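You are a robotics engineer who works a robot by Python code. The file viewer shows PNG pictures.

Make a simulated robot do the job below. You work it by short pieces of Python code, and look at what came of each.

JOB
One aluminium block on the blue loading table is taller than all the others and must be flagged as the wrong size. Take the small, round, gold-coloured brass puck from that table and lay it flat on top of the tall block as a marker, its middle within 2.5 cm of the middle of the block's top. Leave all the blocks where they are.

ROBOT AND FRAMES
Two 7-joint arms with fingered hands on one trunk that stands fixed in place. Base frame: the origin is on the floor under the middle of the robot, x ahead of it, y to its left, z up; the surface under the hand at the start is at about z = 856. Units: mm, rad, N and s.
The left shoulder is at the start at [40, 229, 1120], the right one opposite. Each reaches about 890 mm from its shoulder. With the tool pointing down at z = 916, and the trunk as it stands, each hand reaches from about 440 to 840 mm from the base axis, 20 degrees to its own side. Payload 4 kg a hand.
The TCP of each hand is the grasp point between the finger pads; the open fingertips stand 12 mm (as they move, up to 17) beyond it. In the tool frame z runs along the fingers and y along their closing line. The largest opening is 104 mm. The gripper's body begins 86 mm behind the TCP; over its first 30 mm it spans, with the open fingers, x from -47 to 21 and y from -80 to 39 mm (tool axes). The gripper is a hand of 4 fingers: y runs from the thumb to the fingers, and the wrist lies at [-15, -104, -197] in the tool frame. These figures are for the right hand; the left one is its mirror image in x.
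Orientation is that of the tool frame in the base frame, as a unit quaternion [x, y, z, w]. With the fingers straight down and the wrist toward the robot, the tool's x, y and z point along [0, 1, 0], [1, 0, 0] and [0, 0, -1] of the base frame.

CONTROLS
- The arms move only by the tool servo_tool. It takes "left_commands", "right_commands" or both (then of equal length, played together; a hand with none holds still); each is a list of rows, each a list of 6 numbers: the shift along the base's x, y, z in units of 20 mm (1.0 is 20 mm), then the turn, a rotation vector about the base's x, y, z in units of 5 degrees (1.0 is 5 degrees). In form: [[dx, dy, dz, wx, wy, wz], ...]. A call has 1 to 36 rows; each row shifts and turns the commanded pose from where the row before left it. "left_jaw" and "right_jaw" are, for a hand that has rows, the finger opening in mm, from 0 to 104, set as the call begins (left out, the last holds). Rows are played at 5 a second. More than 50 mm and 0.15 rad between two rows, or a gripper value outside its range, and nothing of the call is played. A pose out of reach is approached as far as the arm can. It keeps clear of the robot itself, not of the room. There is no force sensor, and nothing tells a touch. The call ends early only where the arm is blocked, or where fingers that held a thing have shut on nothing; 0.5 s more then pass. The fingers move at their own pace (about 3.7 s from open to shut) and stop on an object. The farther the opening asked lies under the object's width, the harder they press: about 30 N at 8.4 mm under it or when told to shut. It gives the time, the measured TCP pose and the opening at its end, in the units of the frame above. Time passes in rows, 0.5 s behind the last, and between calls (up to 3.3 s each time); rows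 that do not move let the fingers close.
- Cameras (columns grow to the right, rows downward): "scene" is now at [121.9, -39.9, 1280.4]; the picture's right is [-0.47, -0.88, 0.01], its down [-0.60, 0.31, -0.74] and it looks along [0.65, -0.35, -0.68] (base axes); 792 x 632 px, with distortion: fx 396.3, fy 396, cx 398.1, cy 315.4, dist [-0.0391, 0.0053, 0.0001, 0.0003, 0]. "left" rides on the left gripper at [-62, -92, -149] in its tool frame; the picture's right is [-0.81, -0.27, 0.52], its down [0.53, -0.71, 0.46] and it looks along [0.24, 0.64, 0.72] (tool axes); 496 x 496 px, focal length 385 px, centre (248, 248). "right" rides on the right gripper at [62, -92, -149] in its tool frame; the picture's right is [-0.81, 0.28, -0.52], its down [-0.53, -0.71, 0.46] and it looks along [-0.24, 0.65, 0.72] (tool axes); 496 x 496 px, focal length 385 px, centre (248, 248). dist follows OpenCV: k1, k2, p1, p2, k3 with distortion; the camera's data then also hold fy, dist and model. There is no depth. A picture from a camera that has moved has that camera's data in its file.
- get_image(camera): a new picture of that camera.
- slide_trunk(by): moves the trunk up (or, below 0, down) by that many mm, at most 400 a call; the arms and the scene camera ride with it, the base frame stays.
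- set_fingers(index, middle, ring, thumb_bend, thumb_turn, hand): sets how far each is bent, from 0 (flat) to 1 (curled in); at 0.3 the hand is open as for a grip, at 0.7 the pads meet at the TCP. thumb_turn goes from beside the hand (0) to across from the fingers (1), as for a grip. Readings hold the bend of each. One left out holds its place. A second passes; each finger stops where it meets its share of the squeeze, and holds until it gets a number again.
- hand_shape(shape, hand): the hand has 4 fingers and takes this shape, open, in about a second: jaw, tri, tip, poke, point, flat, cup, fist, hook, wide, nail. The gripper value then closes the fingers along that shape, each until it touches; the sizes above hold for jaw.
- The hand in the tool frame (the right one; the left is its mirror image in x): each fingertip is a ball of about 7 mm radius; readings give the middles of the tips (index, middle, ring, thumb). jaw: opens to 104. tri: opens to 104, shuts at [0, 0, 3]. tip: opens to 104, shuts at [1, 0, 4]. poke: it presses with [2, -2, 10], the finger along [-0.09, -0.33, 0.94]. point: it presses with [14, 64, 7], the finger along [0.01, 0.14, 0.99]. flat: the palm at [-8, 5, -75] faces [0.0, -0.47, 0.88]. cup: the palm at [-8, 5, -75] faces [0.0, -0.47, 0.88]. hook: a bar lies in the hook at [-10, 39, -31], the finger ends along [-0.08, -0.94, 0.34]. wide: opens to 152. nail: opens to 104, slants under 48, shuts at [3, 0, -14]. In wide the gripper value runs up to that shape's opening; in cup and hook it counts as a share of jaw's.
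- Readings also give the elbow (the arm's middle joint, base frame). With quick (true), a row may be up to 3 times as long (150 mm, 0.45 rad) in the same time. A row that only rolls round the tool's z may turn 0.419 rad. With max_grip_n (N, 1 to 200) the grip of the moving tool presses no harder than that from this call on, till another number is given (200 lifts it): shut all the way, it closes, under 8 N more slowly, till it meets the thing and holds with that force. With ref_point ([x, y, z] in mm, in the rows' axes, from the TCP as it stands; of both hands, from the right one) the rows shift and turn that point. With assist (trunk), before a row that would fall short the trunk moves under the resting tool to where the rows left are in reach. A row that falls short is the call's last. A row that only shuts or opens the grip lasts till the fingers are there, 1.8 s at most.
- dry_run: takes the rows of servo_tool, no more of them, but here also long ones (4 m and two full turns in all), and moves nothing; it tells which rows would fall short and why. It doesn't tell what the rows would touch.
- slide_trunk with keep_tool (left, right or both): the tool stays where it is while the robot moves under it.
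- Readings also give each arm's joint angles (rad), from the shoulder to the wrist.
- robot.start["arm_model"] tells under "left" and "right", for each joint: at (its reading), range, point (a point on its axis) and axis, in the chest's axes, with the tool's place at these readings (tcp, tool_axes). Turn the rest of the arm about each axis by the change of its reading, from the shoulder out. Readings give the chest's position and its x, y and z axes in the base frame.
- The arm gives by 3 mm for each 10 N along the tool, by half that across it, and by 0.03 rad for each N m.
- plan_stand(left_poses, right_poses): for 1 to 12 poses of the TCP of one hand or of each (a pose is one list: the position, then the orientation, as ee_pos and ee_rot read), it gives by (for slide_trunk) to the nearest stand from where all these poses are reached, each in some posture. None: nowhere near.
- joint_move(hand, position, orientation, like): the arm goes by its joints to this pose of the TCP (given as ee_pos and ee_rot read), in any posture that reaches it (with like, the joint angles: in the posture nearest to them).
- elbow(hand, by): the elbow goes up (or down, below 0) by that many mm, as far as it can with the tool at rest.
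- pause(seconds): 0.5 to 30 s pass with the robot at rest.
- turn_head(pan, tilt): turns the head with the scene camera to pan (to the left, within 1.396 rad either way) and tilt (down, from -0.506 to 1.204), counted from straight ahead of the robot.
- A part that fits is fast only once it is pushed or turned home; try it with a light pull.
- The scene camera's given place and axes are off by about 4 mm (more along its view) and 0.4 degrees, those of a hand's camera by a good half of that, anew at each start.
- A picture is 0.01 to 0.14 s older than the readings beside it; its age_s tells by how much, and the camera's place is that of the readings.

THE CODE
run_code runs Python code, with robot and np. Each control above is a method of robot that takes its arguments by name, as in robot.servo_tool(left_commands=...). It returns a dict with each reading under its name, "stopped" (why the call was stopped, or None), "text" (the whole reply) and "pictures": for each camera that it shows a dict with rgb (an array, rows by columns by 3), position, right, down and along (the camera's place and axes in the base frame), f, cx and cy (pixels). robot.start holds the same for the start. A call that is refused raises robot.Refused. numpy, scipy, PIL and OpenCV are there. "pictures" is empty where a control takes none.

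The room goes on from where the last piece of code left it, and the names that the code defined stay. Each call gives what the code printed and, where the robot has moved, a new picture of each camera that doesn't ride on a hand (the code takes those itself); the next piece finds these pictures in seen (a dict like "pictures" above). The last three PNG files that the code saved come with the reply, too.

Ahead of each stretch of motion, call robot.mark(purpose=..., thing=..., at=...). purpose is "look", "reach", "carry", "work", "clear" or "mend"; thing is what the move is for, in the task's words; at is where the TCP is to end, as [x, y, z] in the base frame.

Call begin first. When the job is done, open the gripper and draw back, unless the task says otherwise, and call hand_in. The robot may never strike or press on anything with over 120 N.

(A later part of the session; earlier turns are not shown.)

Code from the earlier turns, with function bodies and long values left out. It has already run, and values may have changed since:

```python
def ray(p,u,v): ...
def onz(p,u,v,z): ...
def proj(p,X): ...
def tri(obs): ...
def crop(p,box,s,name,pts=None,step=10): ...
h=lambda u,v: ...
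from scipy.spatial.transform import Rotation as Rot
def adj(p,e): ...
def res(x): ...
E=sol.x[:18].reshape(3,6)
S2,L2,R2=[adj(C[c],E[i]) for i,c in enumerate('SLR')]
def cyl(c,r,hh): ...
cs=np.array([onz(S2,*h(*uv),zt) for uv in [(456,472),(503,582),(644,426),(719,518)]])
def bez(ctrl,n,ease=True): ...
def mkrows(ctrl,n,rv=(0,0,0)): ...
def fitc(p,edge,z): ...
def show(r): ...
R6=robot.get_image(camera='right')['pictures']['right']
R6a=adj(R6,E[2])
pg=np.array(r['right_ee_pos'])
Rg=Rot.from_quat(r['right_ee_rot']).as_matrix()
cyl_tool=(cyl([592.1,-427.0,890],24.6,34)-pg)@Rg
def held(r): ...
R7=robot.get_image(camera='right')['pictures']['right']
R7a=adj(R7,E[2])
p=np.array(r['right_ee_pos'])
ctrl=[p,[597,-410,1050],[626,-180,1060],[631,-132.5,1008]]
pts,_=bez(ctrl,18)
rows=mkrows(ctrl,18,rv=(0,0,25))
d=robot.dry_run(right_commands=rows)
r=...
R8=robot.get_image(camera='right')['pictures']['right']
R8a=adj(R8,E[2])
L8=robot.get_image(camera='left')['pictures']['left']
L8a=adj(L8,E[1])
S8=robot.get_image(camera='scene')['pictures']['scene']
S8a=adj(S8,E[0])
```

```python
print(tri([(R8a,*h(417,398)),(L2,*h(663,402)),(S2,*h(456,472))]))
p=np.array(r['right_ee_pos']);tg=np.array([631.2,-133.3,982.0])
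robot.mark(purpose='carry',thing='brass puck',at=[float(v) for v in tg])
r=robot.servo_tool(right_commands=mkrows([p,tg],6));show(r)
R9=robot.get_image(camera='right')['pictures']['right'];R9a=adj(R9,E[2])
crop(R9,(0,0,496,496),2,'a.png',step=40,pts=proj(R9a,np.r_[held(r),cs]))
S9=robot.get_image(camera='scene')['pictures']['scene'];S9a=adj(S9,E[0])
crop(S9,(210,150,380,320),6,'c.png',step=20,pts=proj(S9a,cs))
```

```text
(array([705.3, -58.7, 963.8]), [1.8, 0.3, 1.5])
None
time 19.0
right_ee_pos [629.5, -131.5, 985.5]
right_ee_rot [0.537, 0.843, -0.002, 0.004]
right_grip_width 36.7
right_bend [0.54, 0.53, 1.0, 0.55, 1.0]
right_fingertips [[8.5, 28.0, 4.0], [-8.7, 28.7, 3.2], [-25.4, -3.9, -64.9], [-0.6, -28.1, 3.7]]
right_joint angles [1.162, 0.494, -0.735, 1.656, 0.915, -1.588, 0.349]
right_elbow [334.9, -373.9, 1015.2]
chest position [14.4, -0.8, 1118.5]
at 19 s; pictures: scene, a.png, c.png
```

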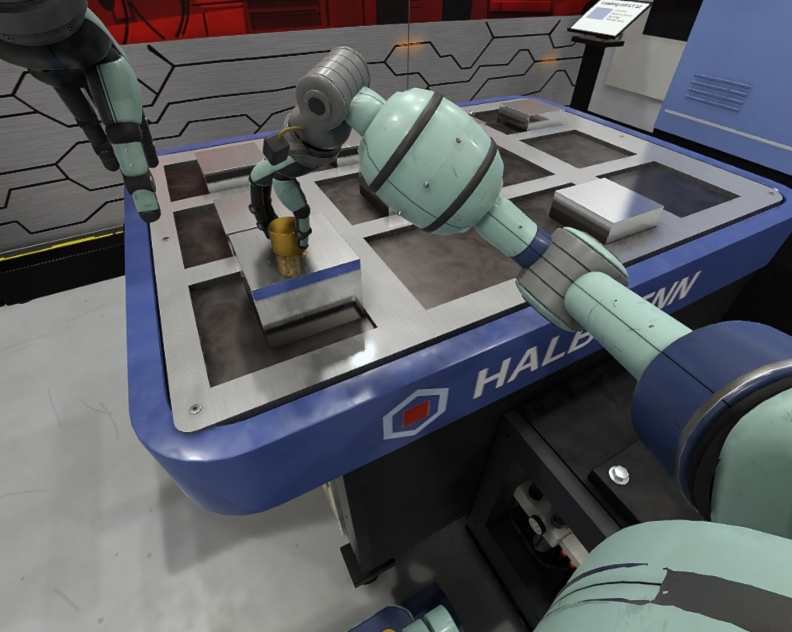

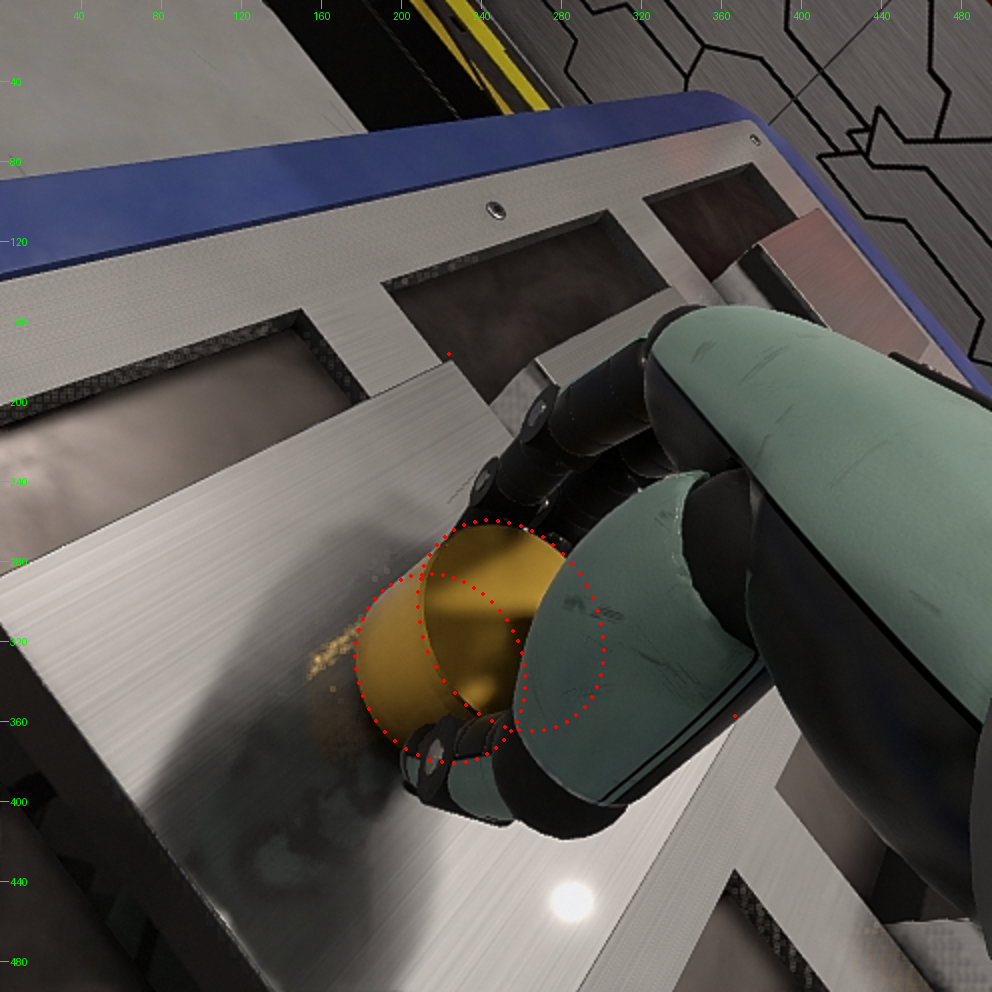

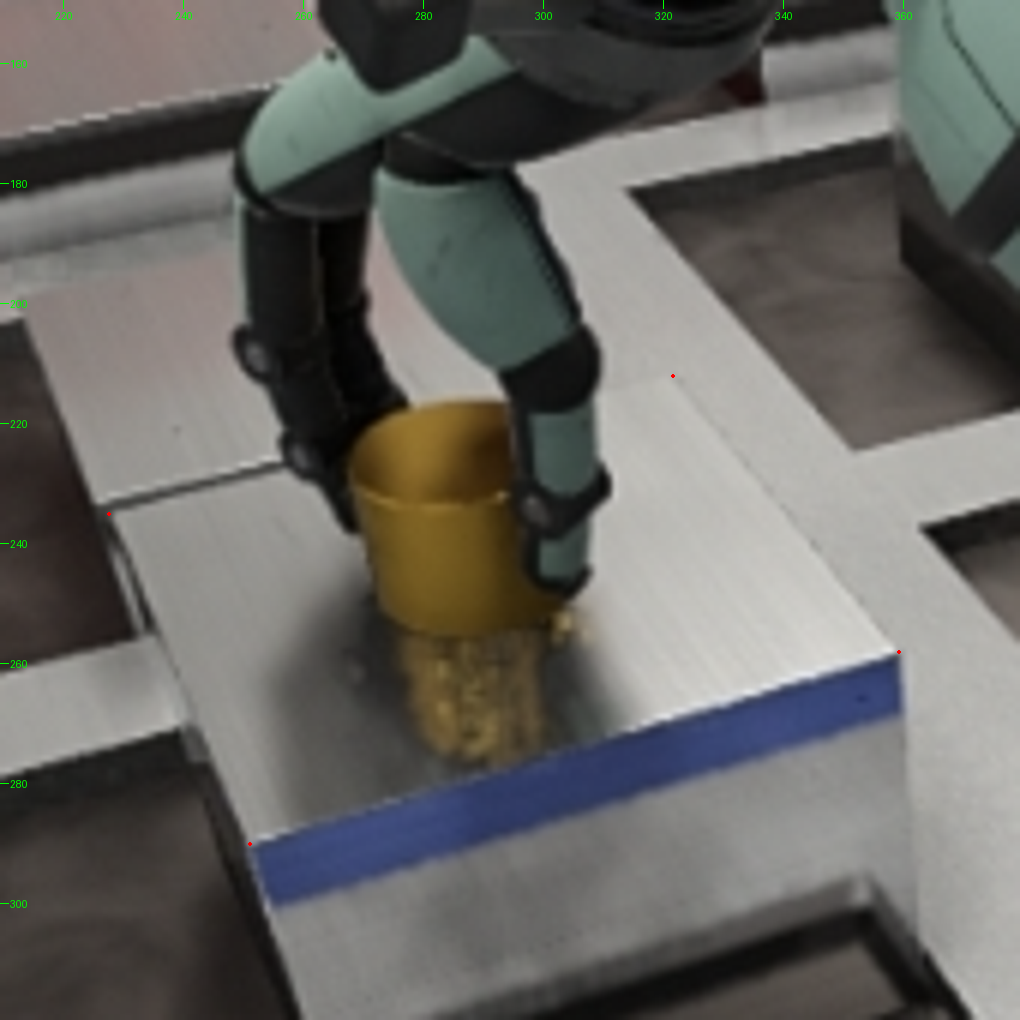

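```python
p=np.array(r['right_ee_pos']);end=np.array([585,-235,1095.])
robot.mark(purpose='clear',thing='brass puck',at=[float(v) for v in end])
r=robot.servo_tool(right_commands=[[0]*6],right_jaw=82);show(r)
if r['right_grip_width']>70:
    p=np.array(r['right_ee_pos'])
    r=robot.servo_tool(right_commands=mkrows([p,p+[0,0,75],p+[-5,-10,105],end],11));show(r)
S10=robot.get_image(camera='scene')['pictures']['scene'];S10a=adj(S10,E[0])
L10=robot.get_image(camera='left')['pictures']['left'];L10a=adj(L10,E[1])
ideal=cyl(cs.mean(0)+[0,0,34],24.6,34)
crop(S10,(210,150,380,320),6,'c.png',step=20,pts=proj(S10a,np.r_[cs,ideal]))
crop(L10,(0,0,496,496),2,'b.png',step=40,pts=proj(L10a,np.r_[cs,ideal]))
```

```text
None
time 20.9
right_ee_pos [629.1, -131.2, 982.8]
right_ee_rot [0.537, 0.843, -0.003, 0.003]
right_grip_width 82.5
right_bend [0.38, 0.38, 0.95, 0.39, 0.99]
right_fingertips [[8.5, 48.1, 4.4], [-8.6, 48.4, 4.5], [-25.1, -6.9, -55.3], [0.2, -48.6, 2.5]]
right_joint angles [1.159, 0.496, -0.737, 1.658, 0.913, -1.585, 0.349]
right_elbow [335.1, -375.0, 1013.7]
chest position [14.3, -0.9, 1118.5]
None
time 23.4
right_ee_pos [586.2, -237.7, 1095.9]
right_ee_rot [0.537, 0.843, -0.003, 0.003]
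right_grip_width 82.4
right_bend [0.38, 0.38, 0.95, 0.39, 0.99]
right_fingertips [[8.5, 48.1, 4.4], [-8.6, 48.4, 4.5], [-25.1, -6.9, -55.3], [0.2, -48.6, 2.5]]
right_joint angles [1.29, 0.675, -0.55, 1.709, 1.14, -1.799, 0.255]
right_elbow [314.4, -433.3, 1067.0]
chest position [14.2, -0.9, 1118.5]
at 23 s; pictures: scene, c.png, b.png
```

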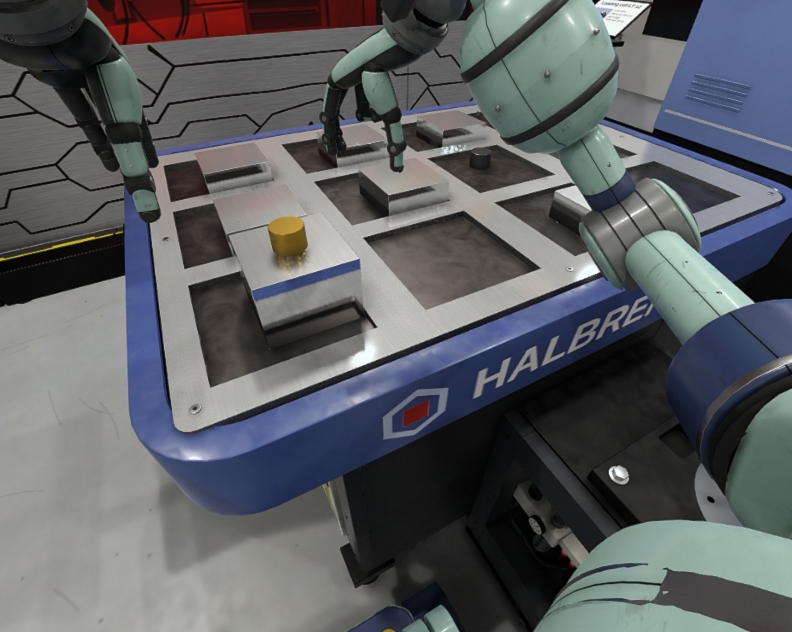

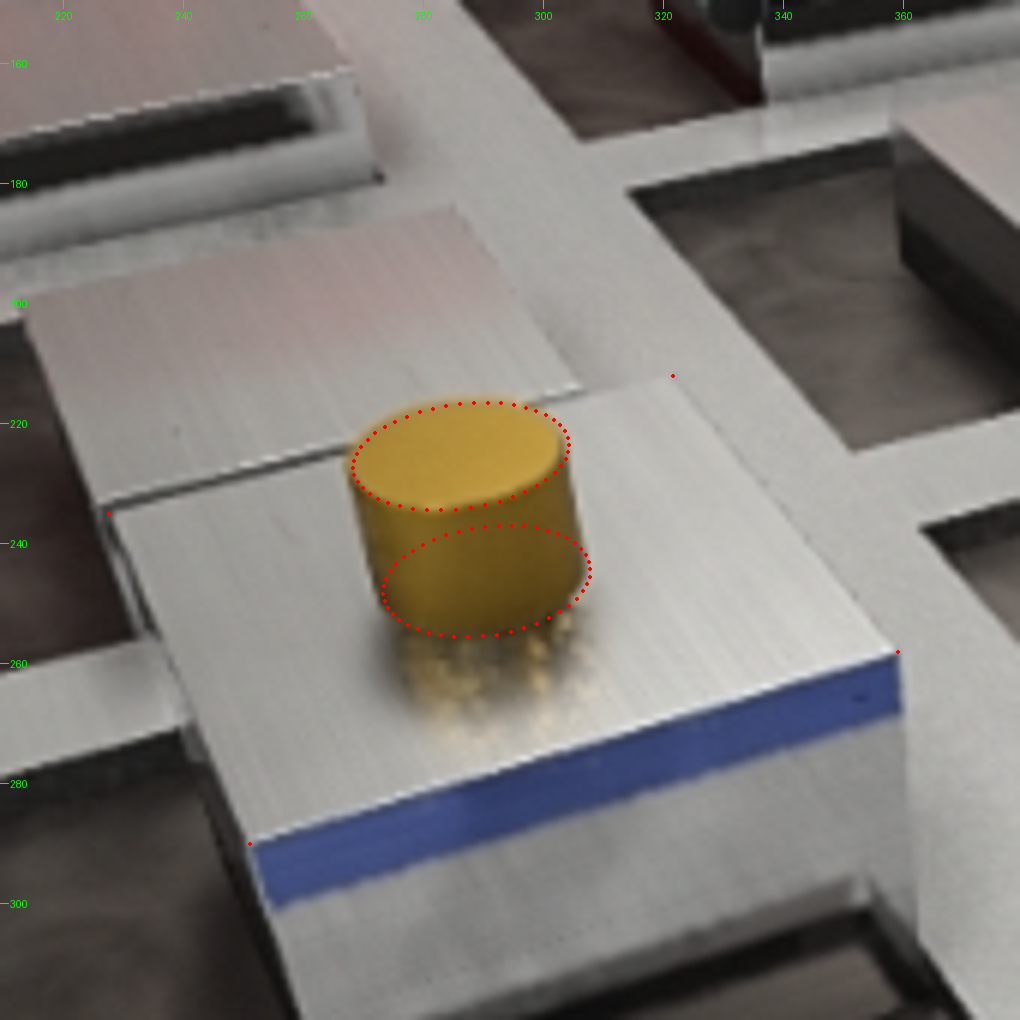

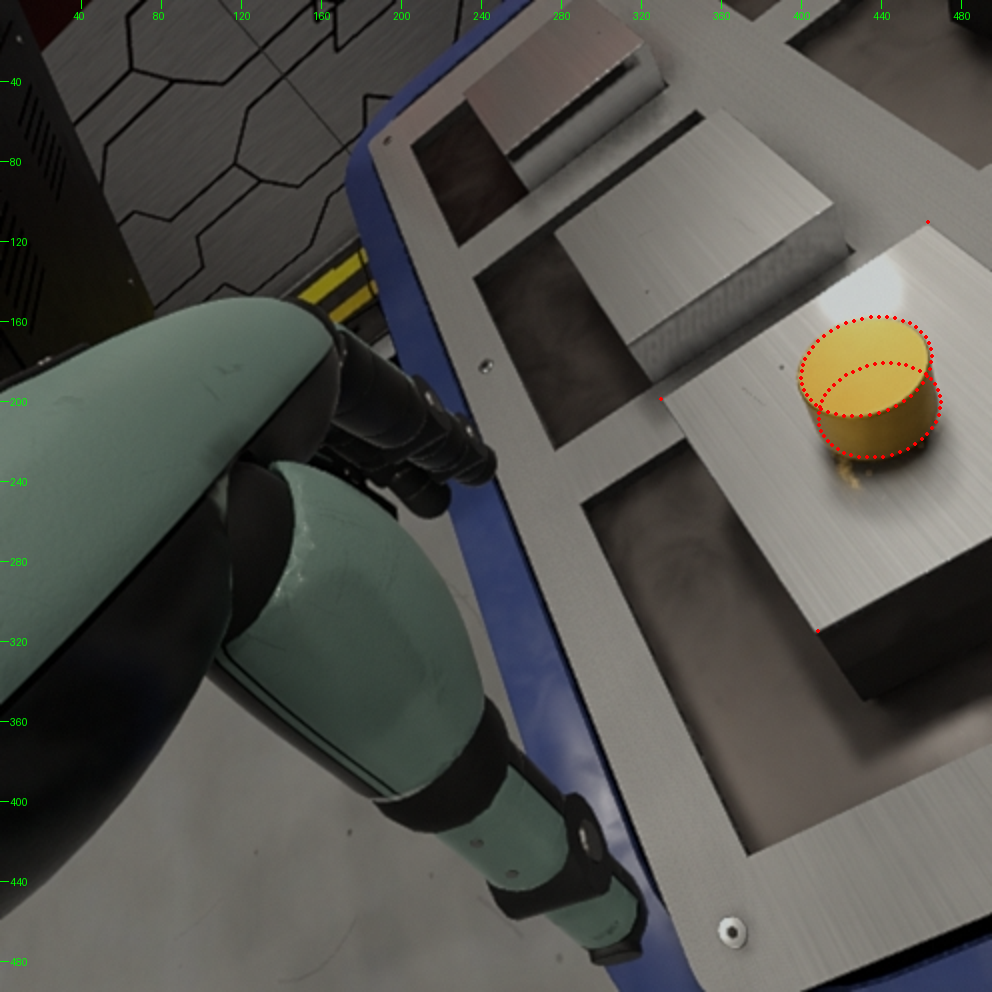

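Request:
hand_in()

```text
Handed in.
```

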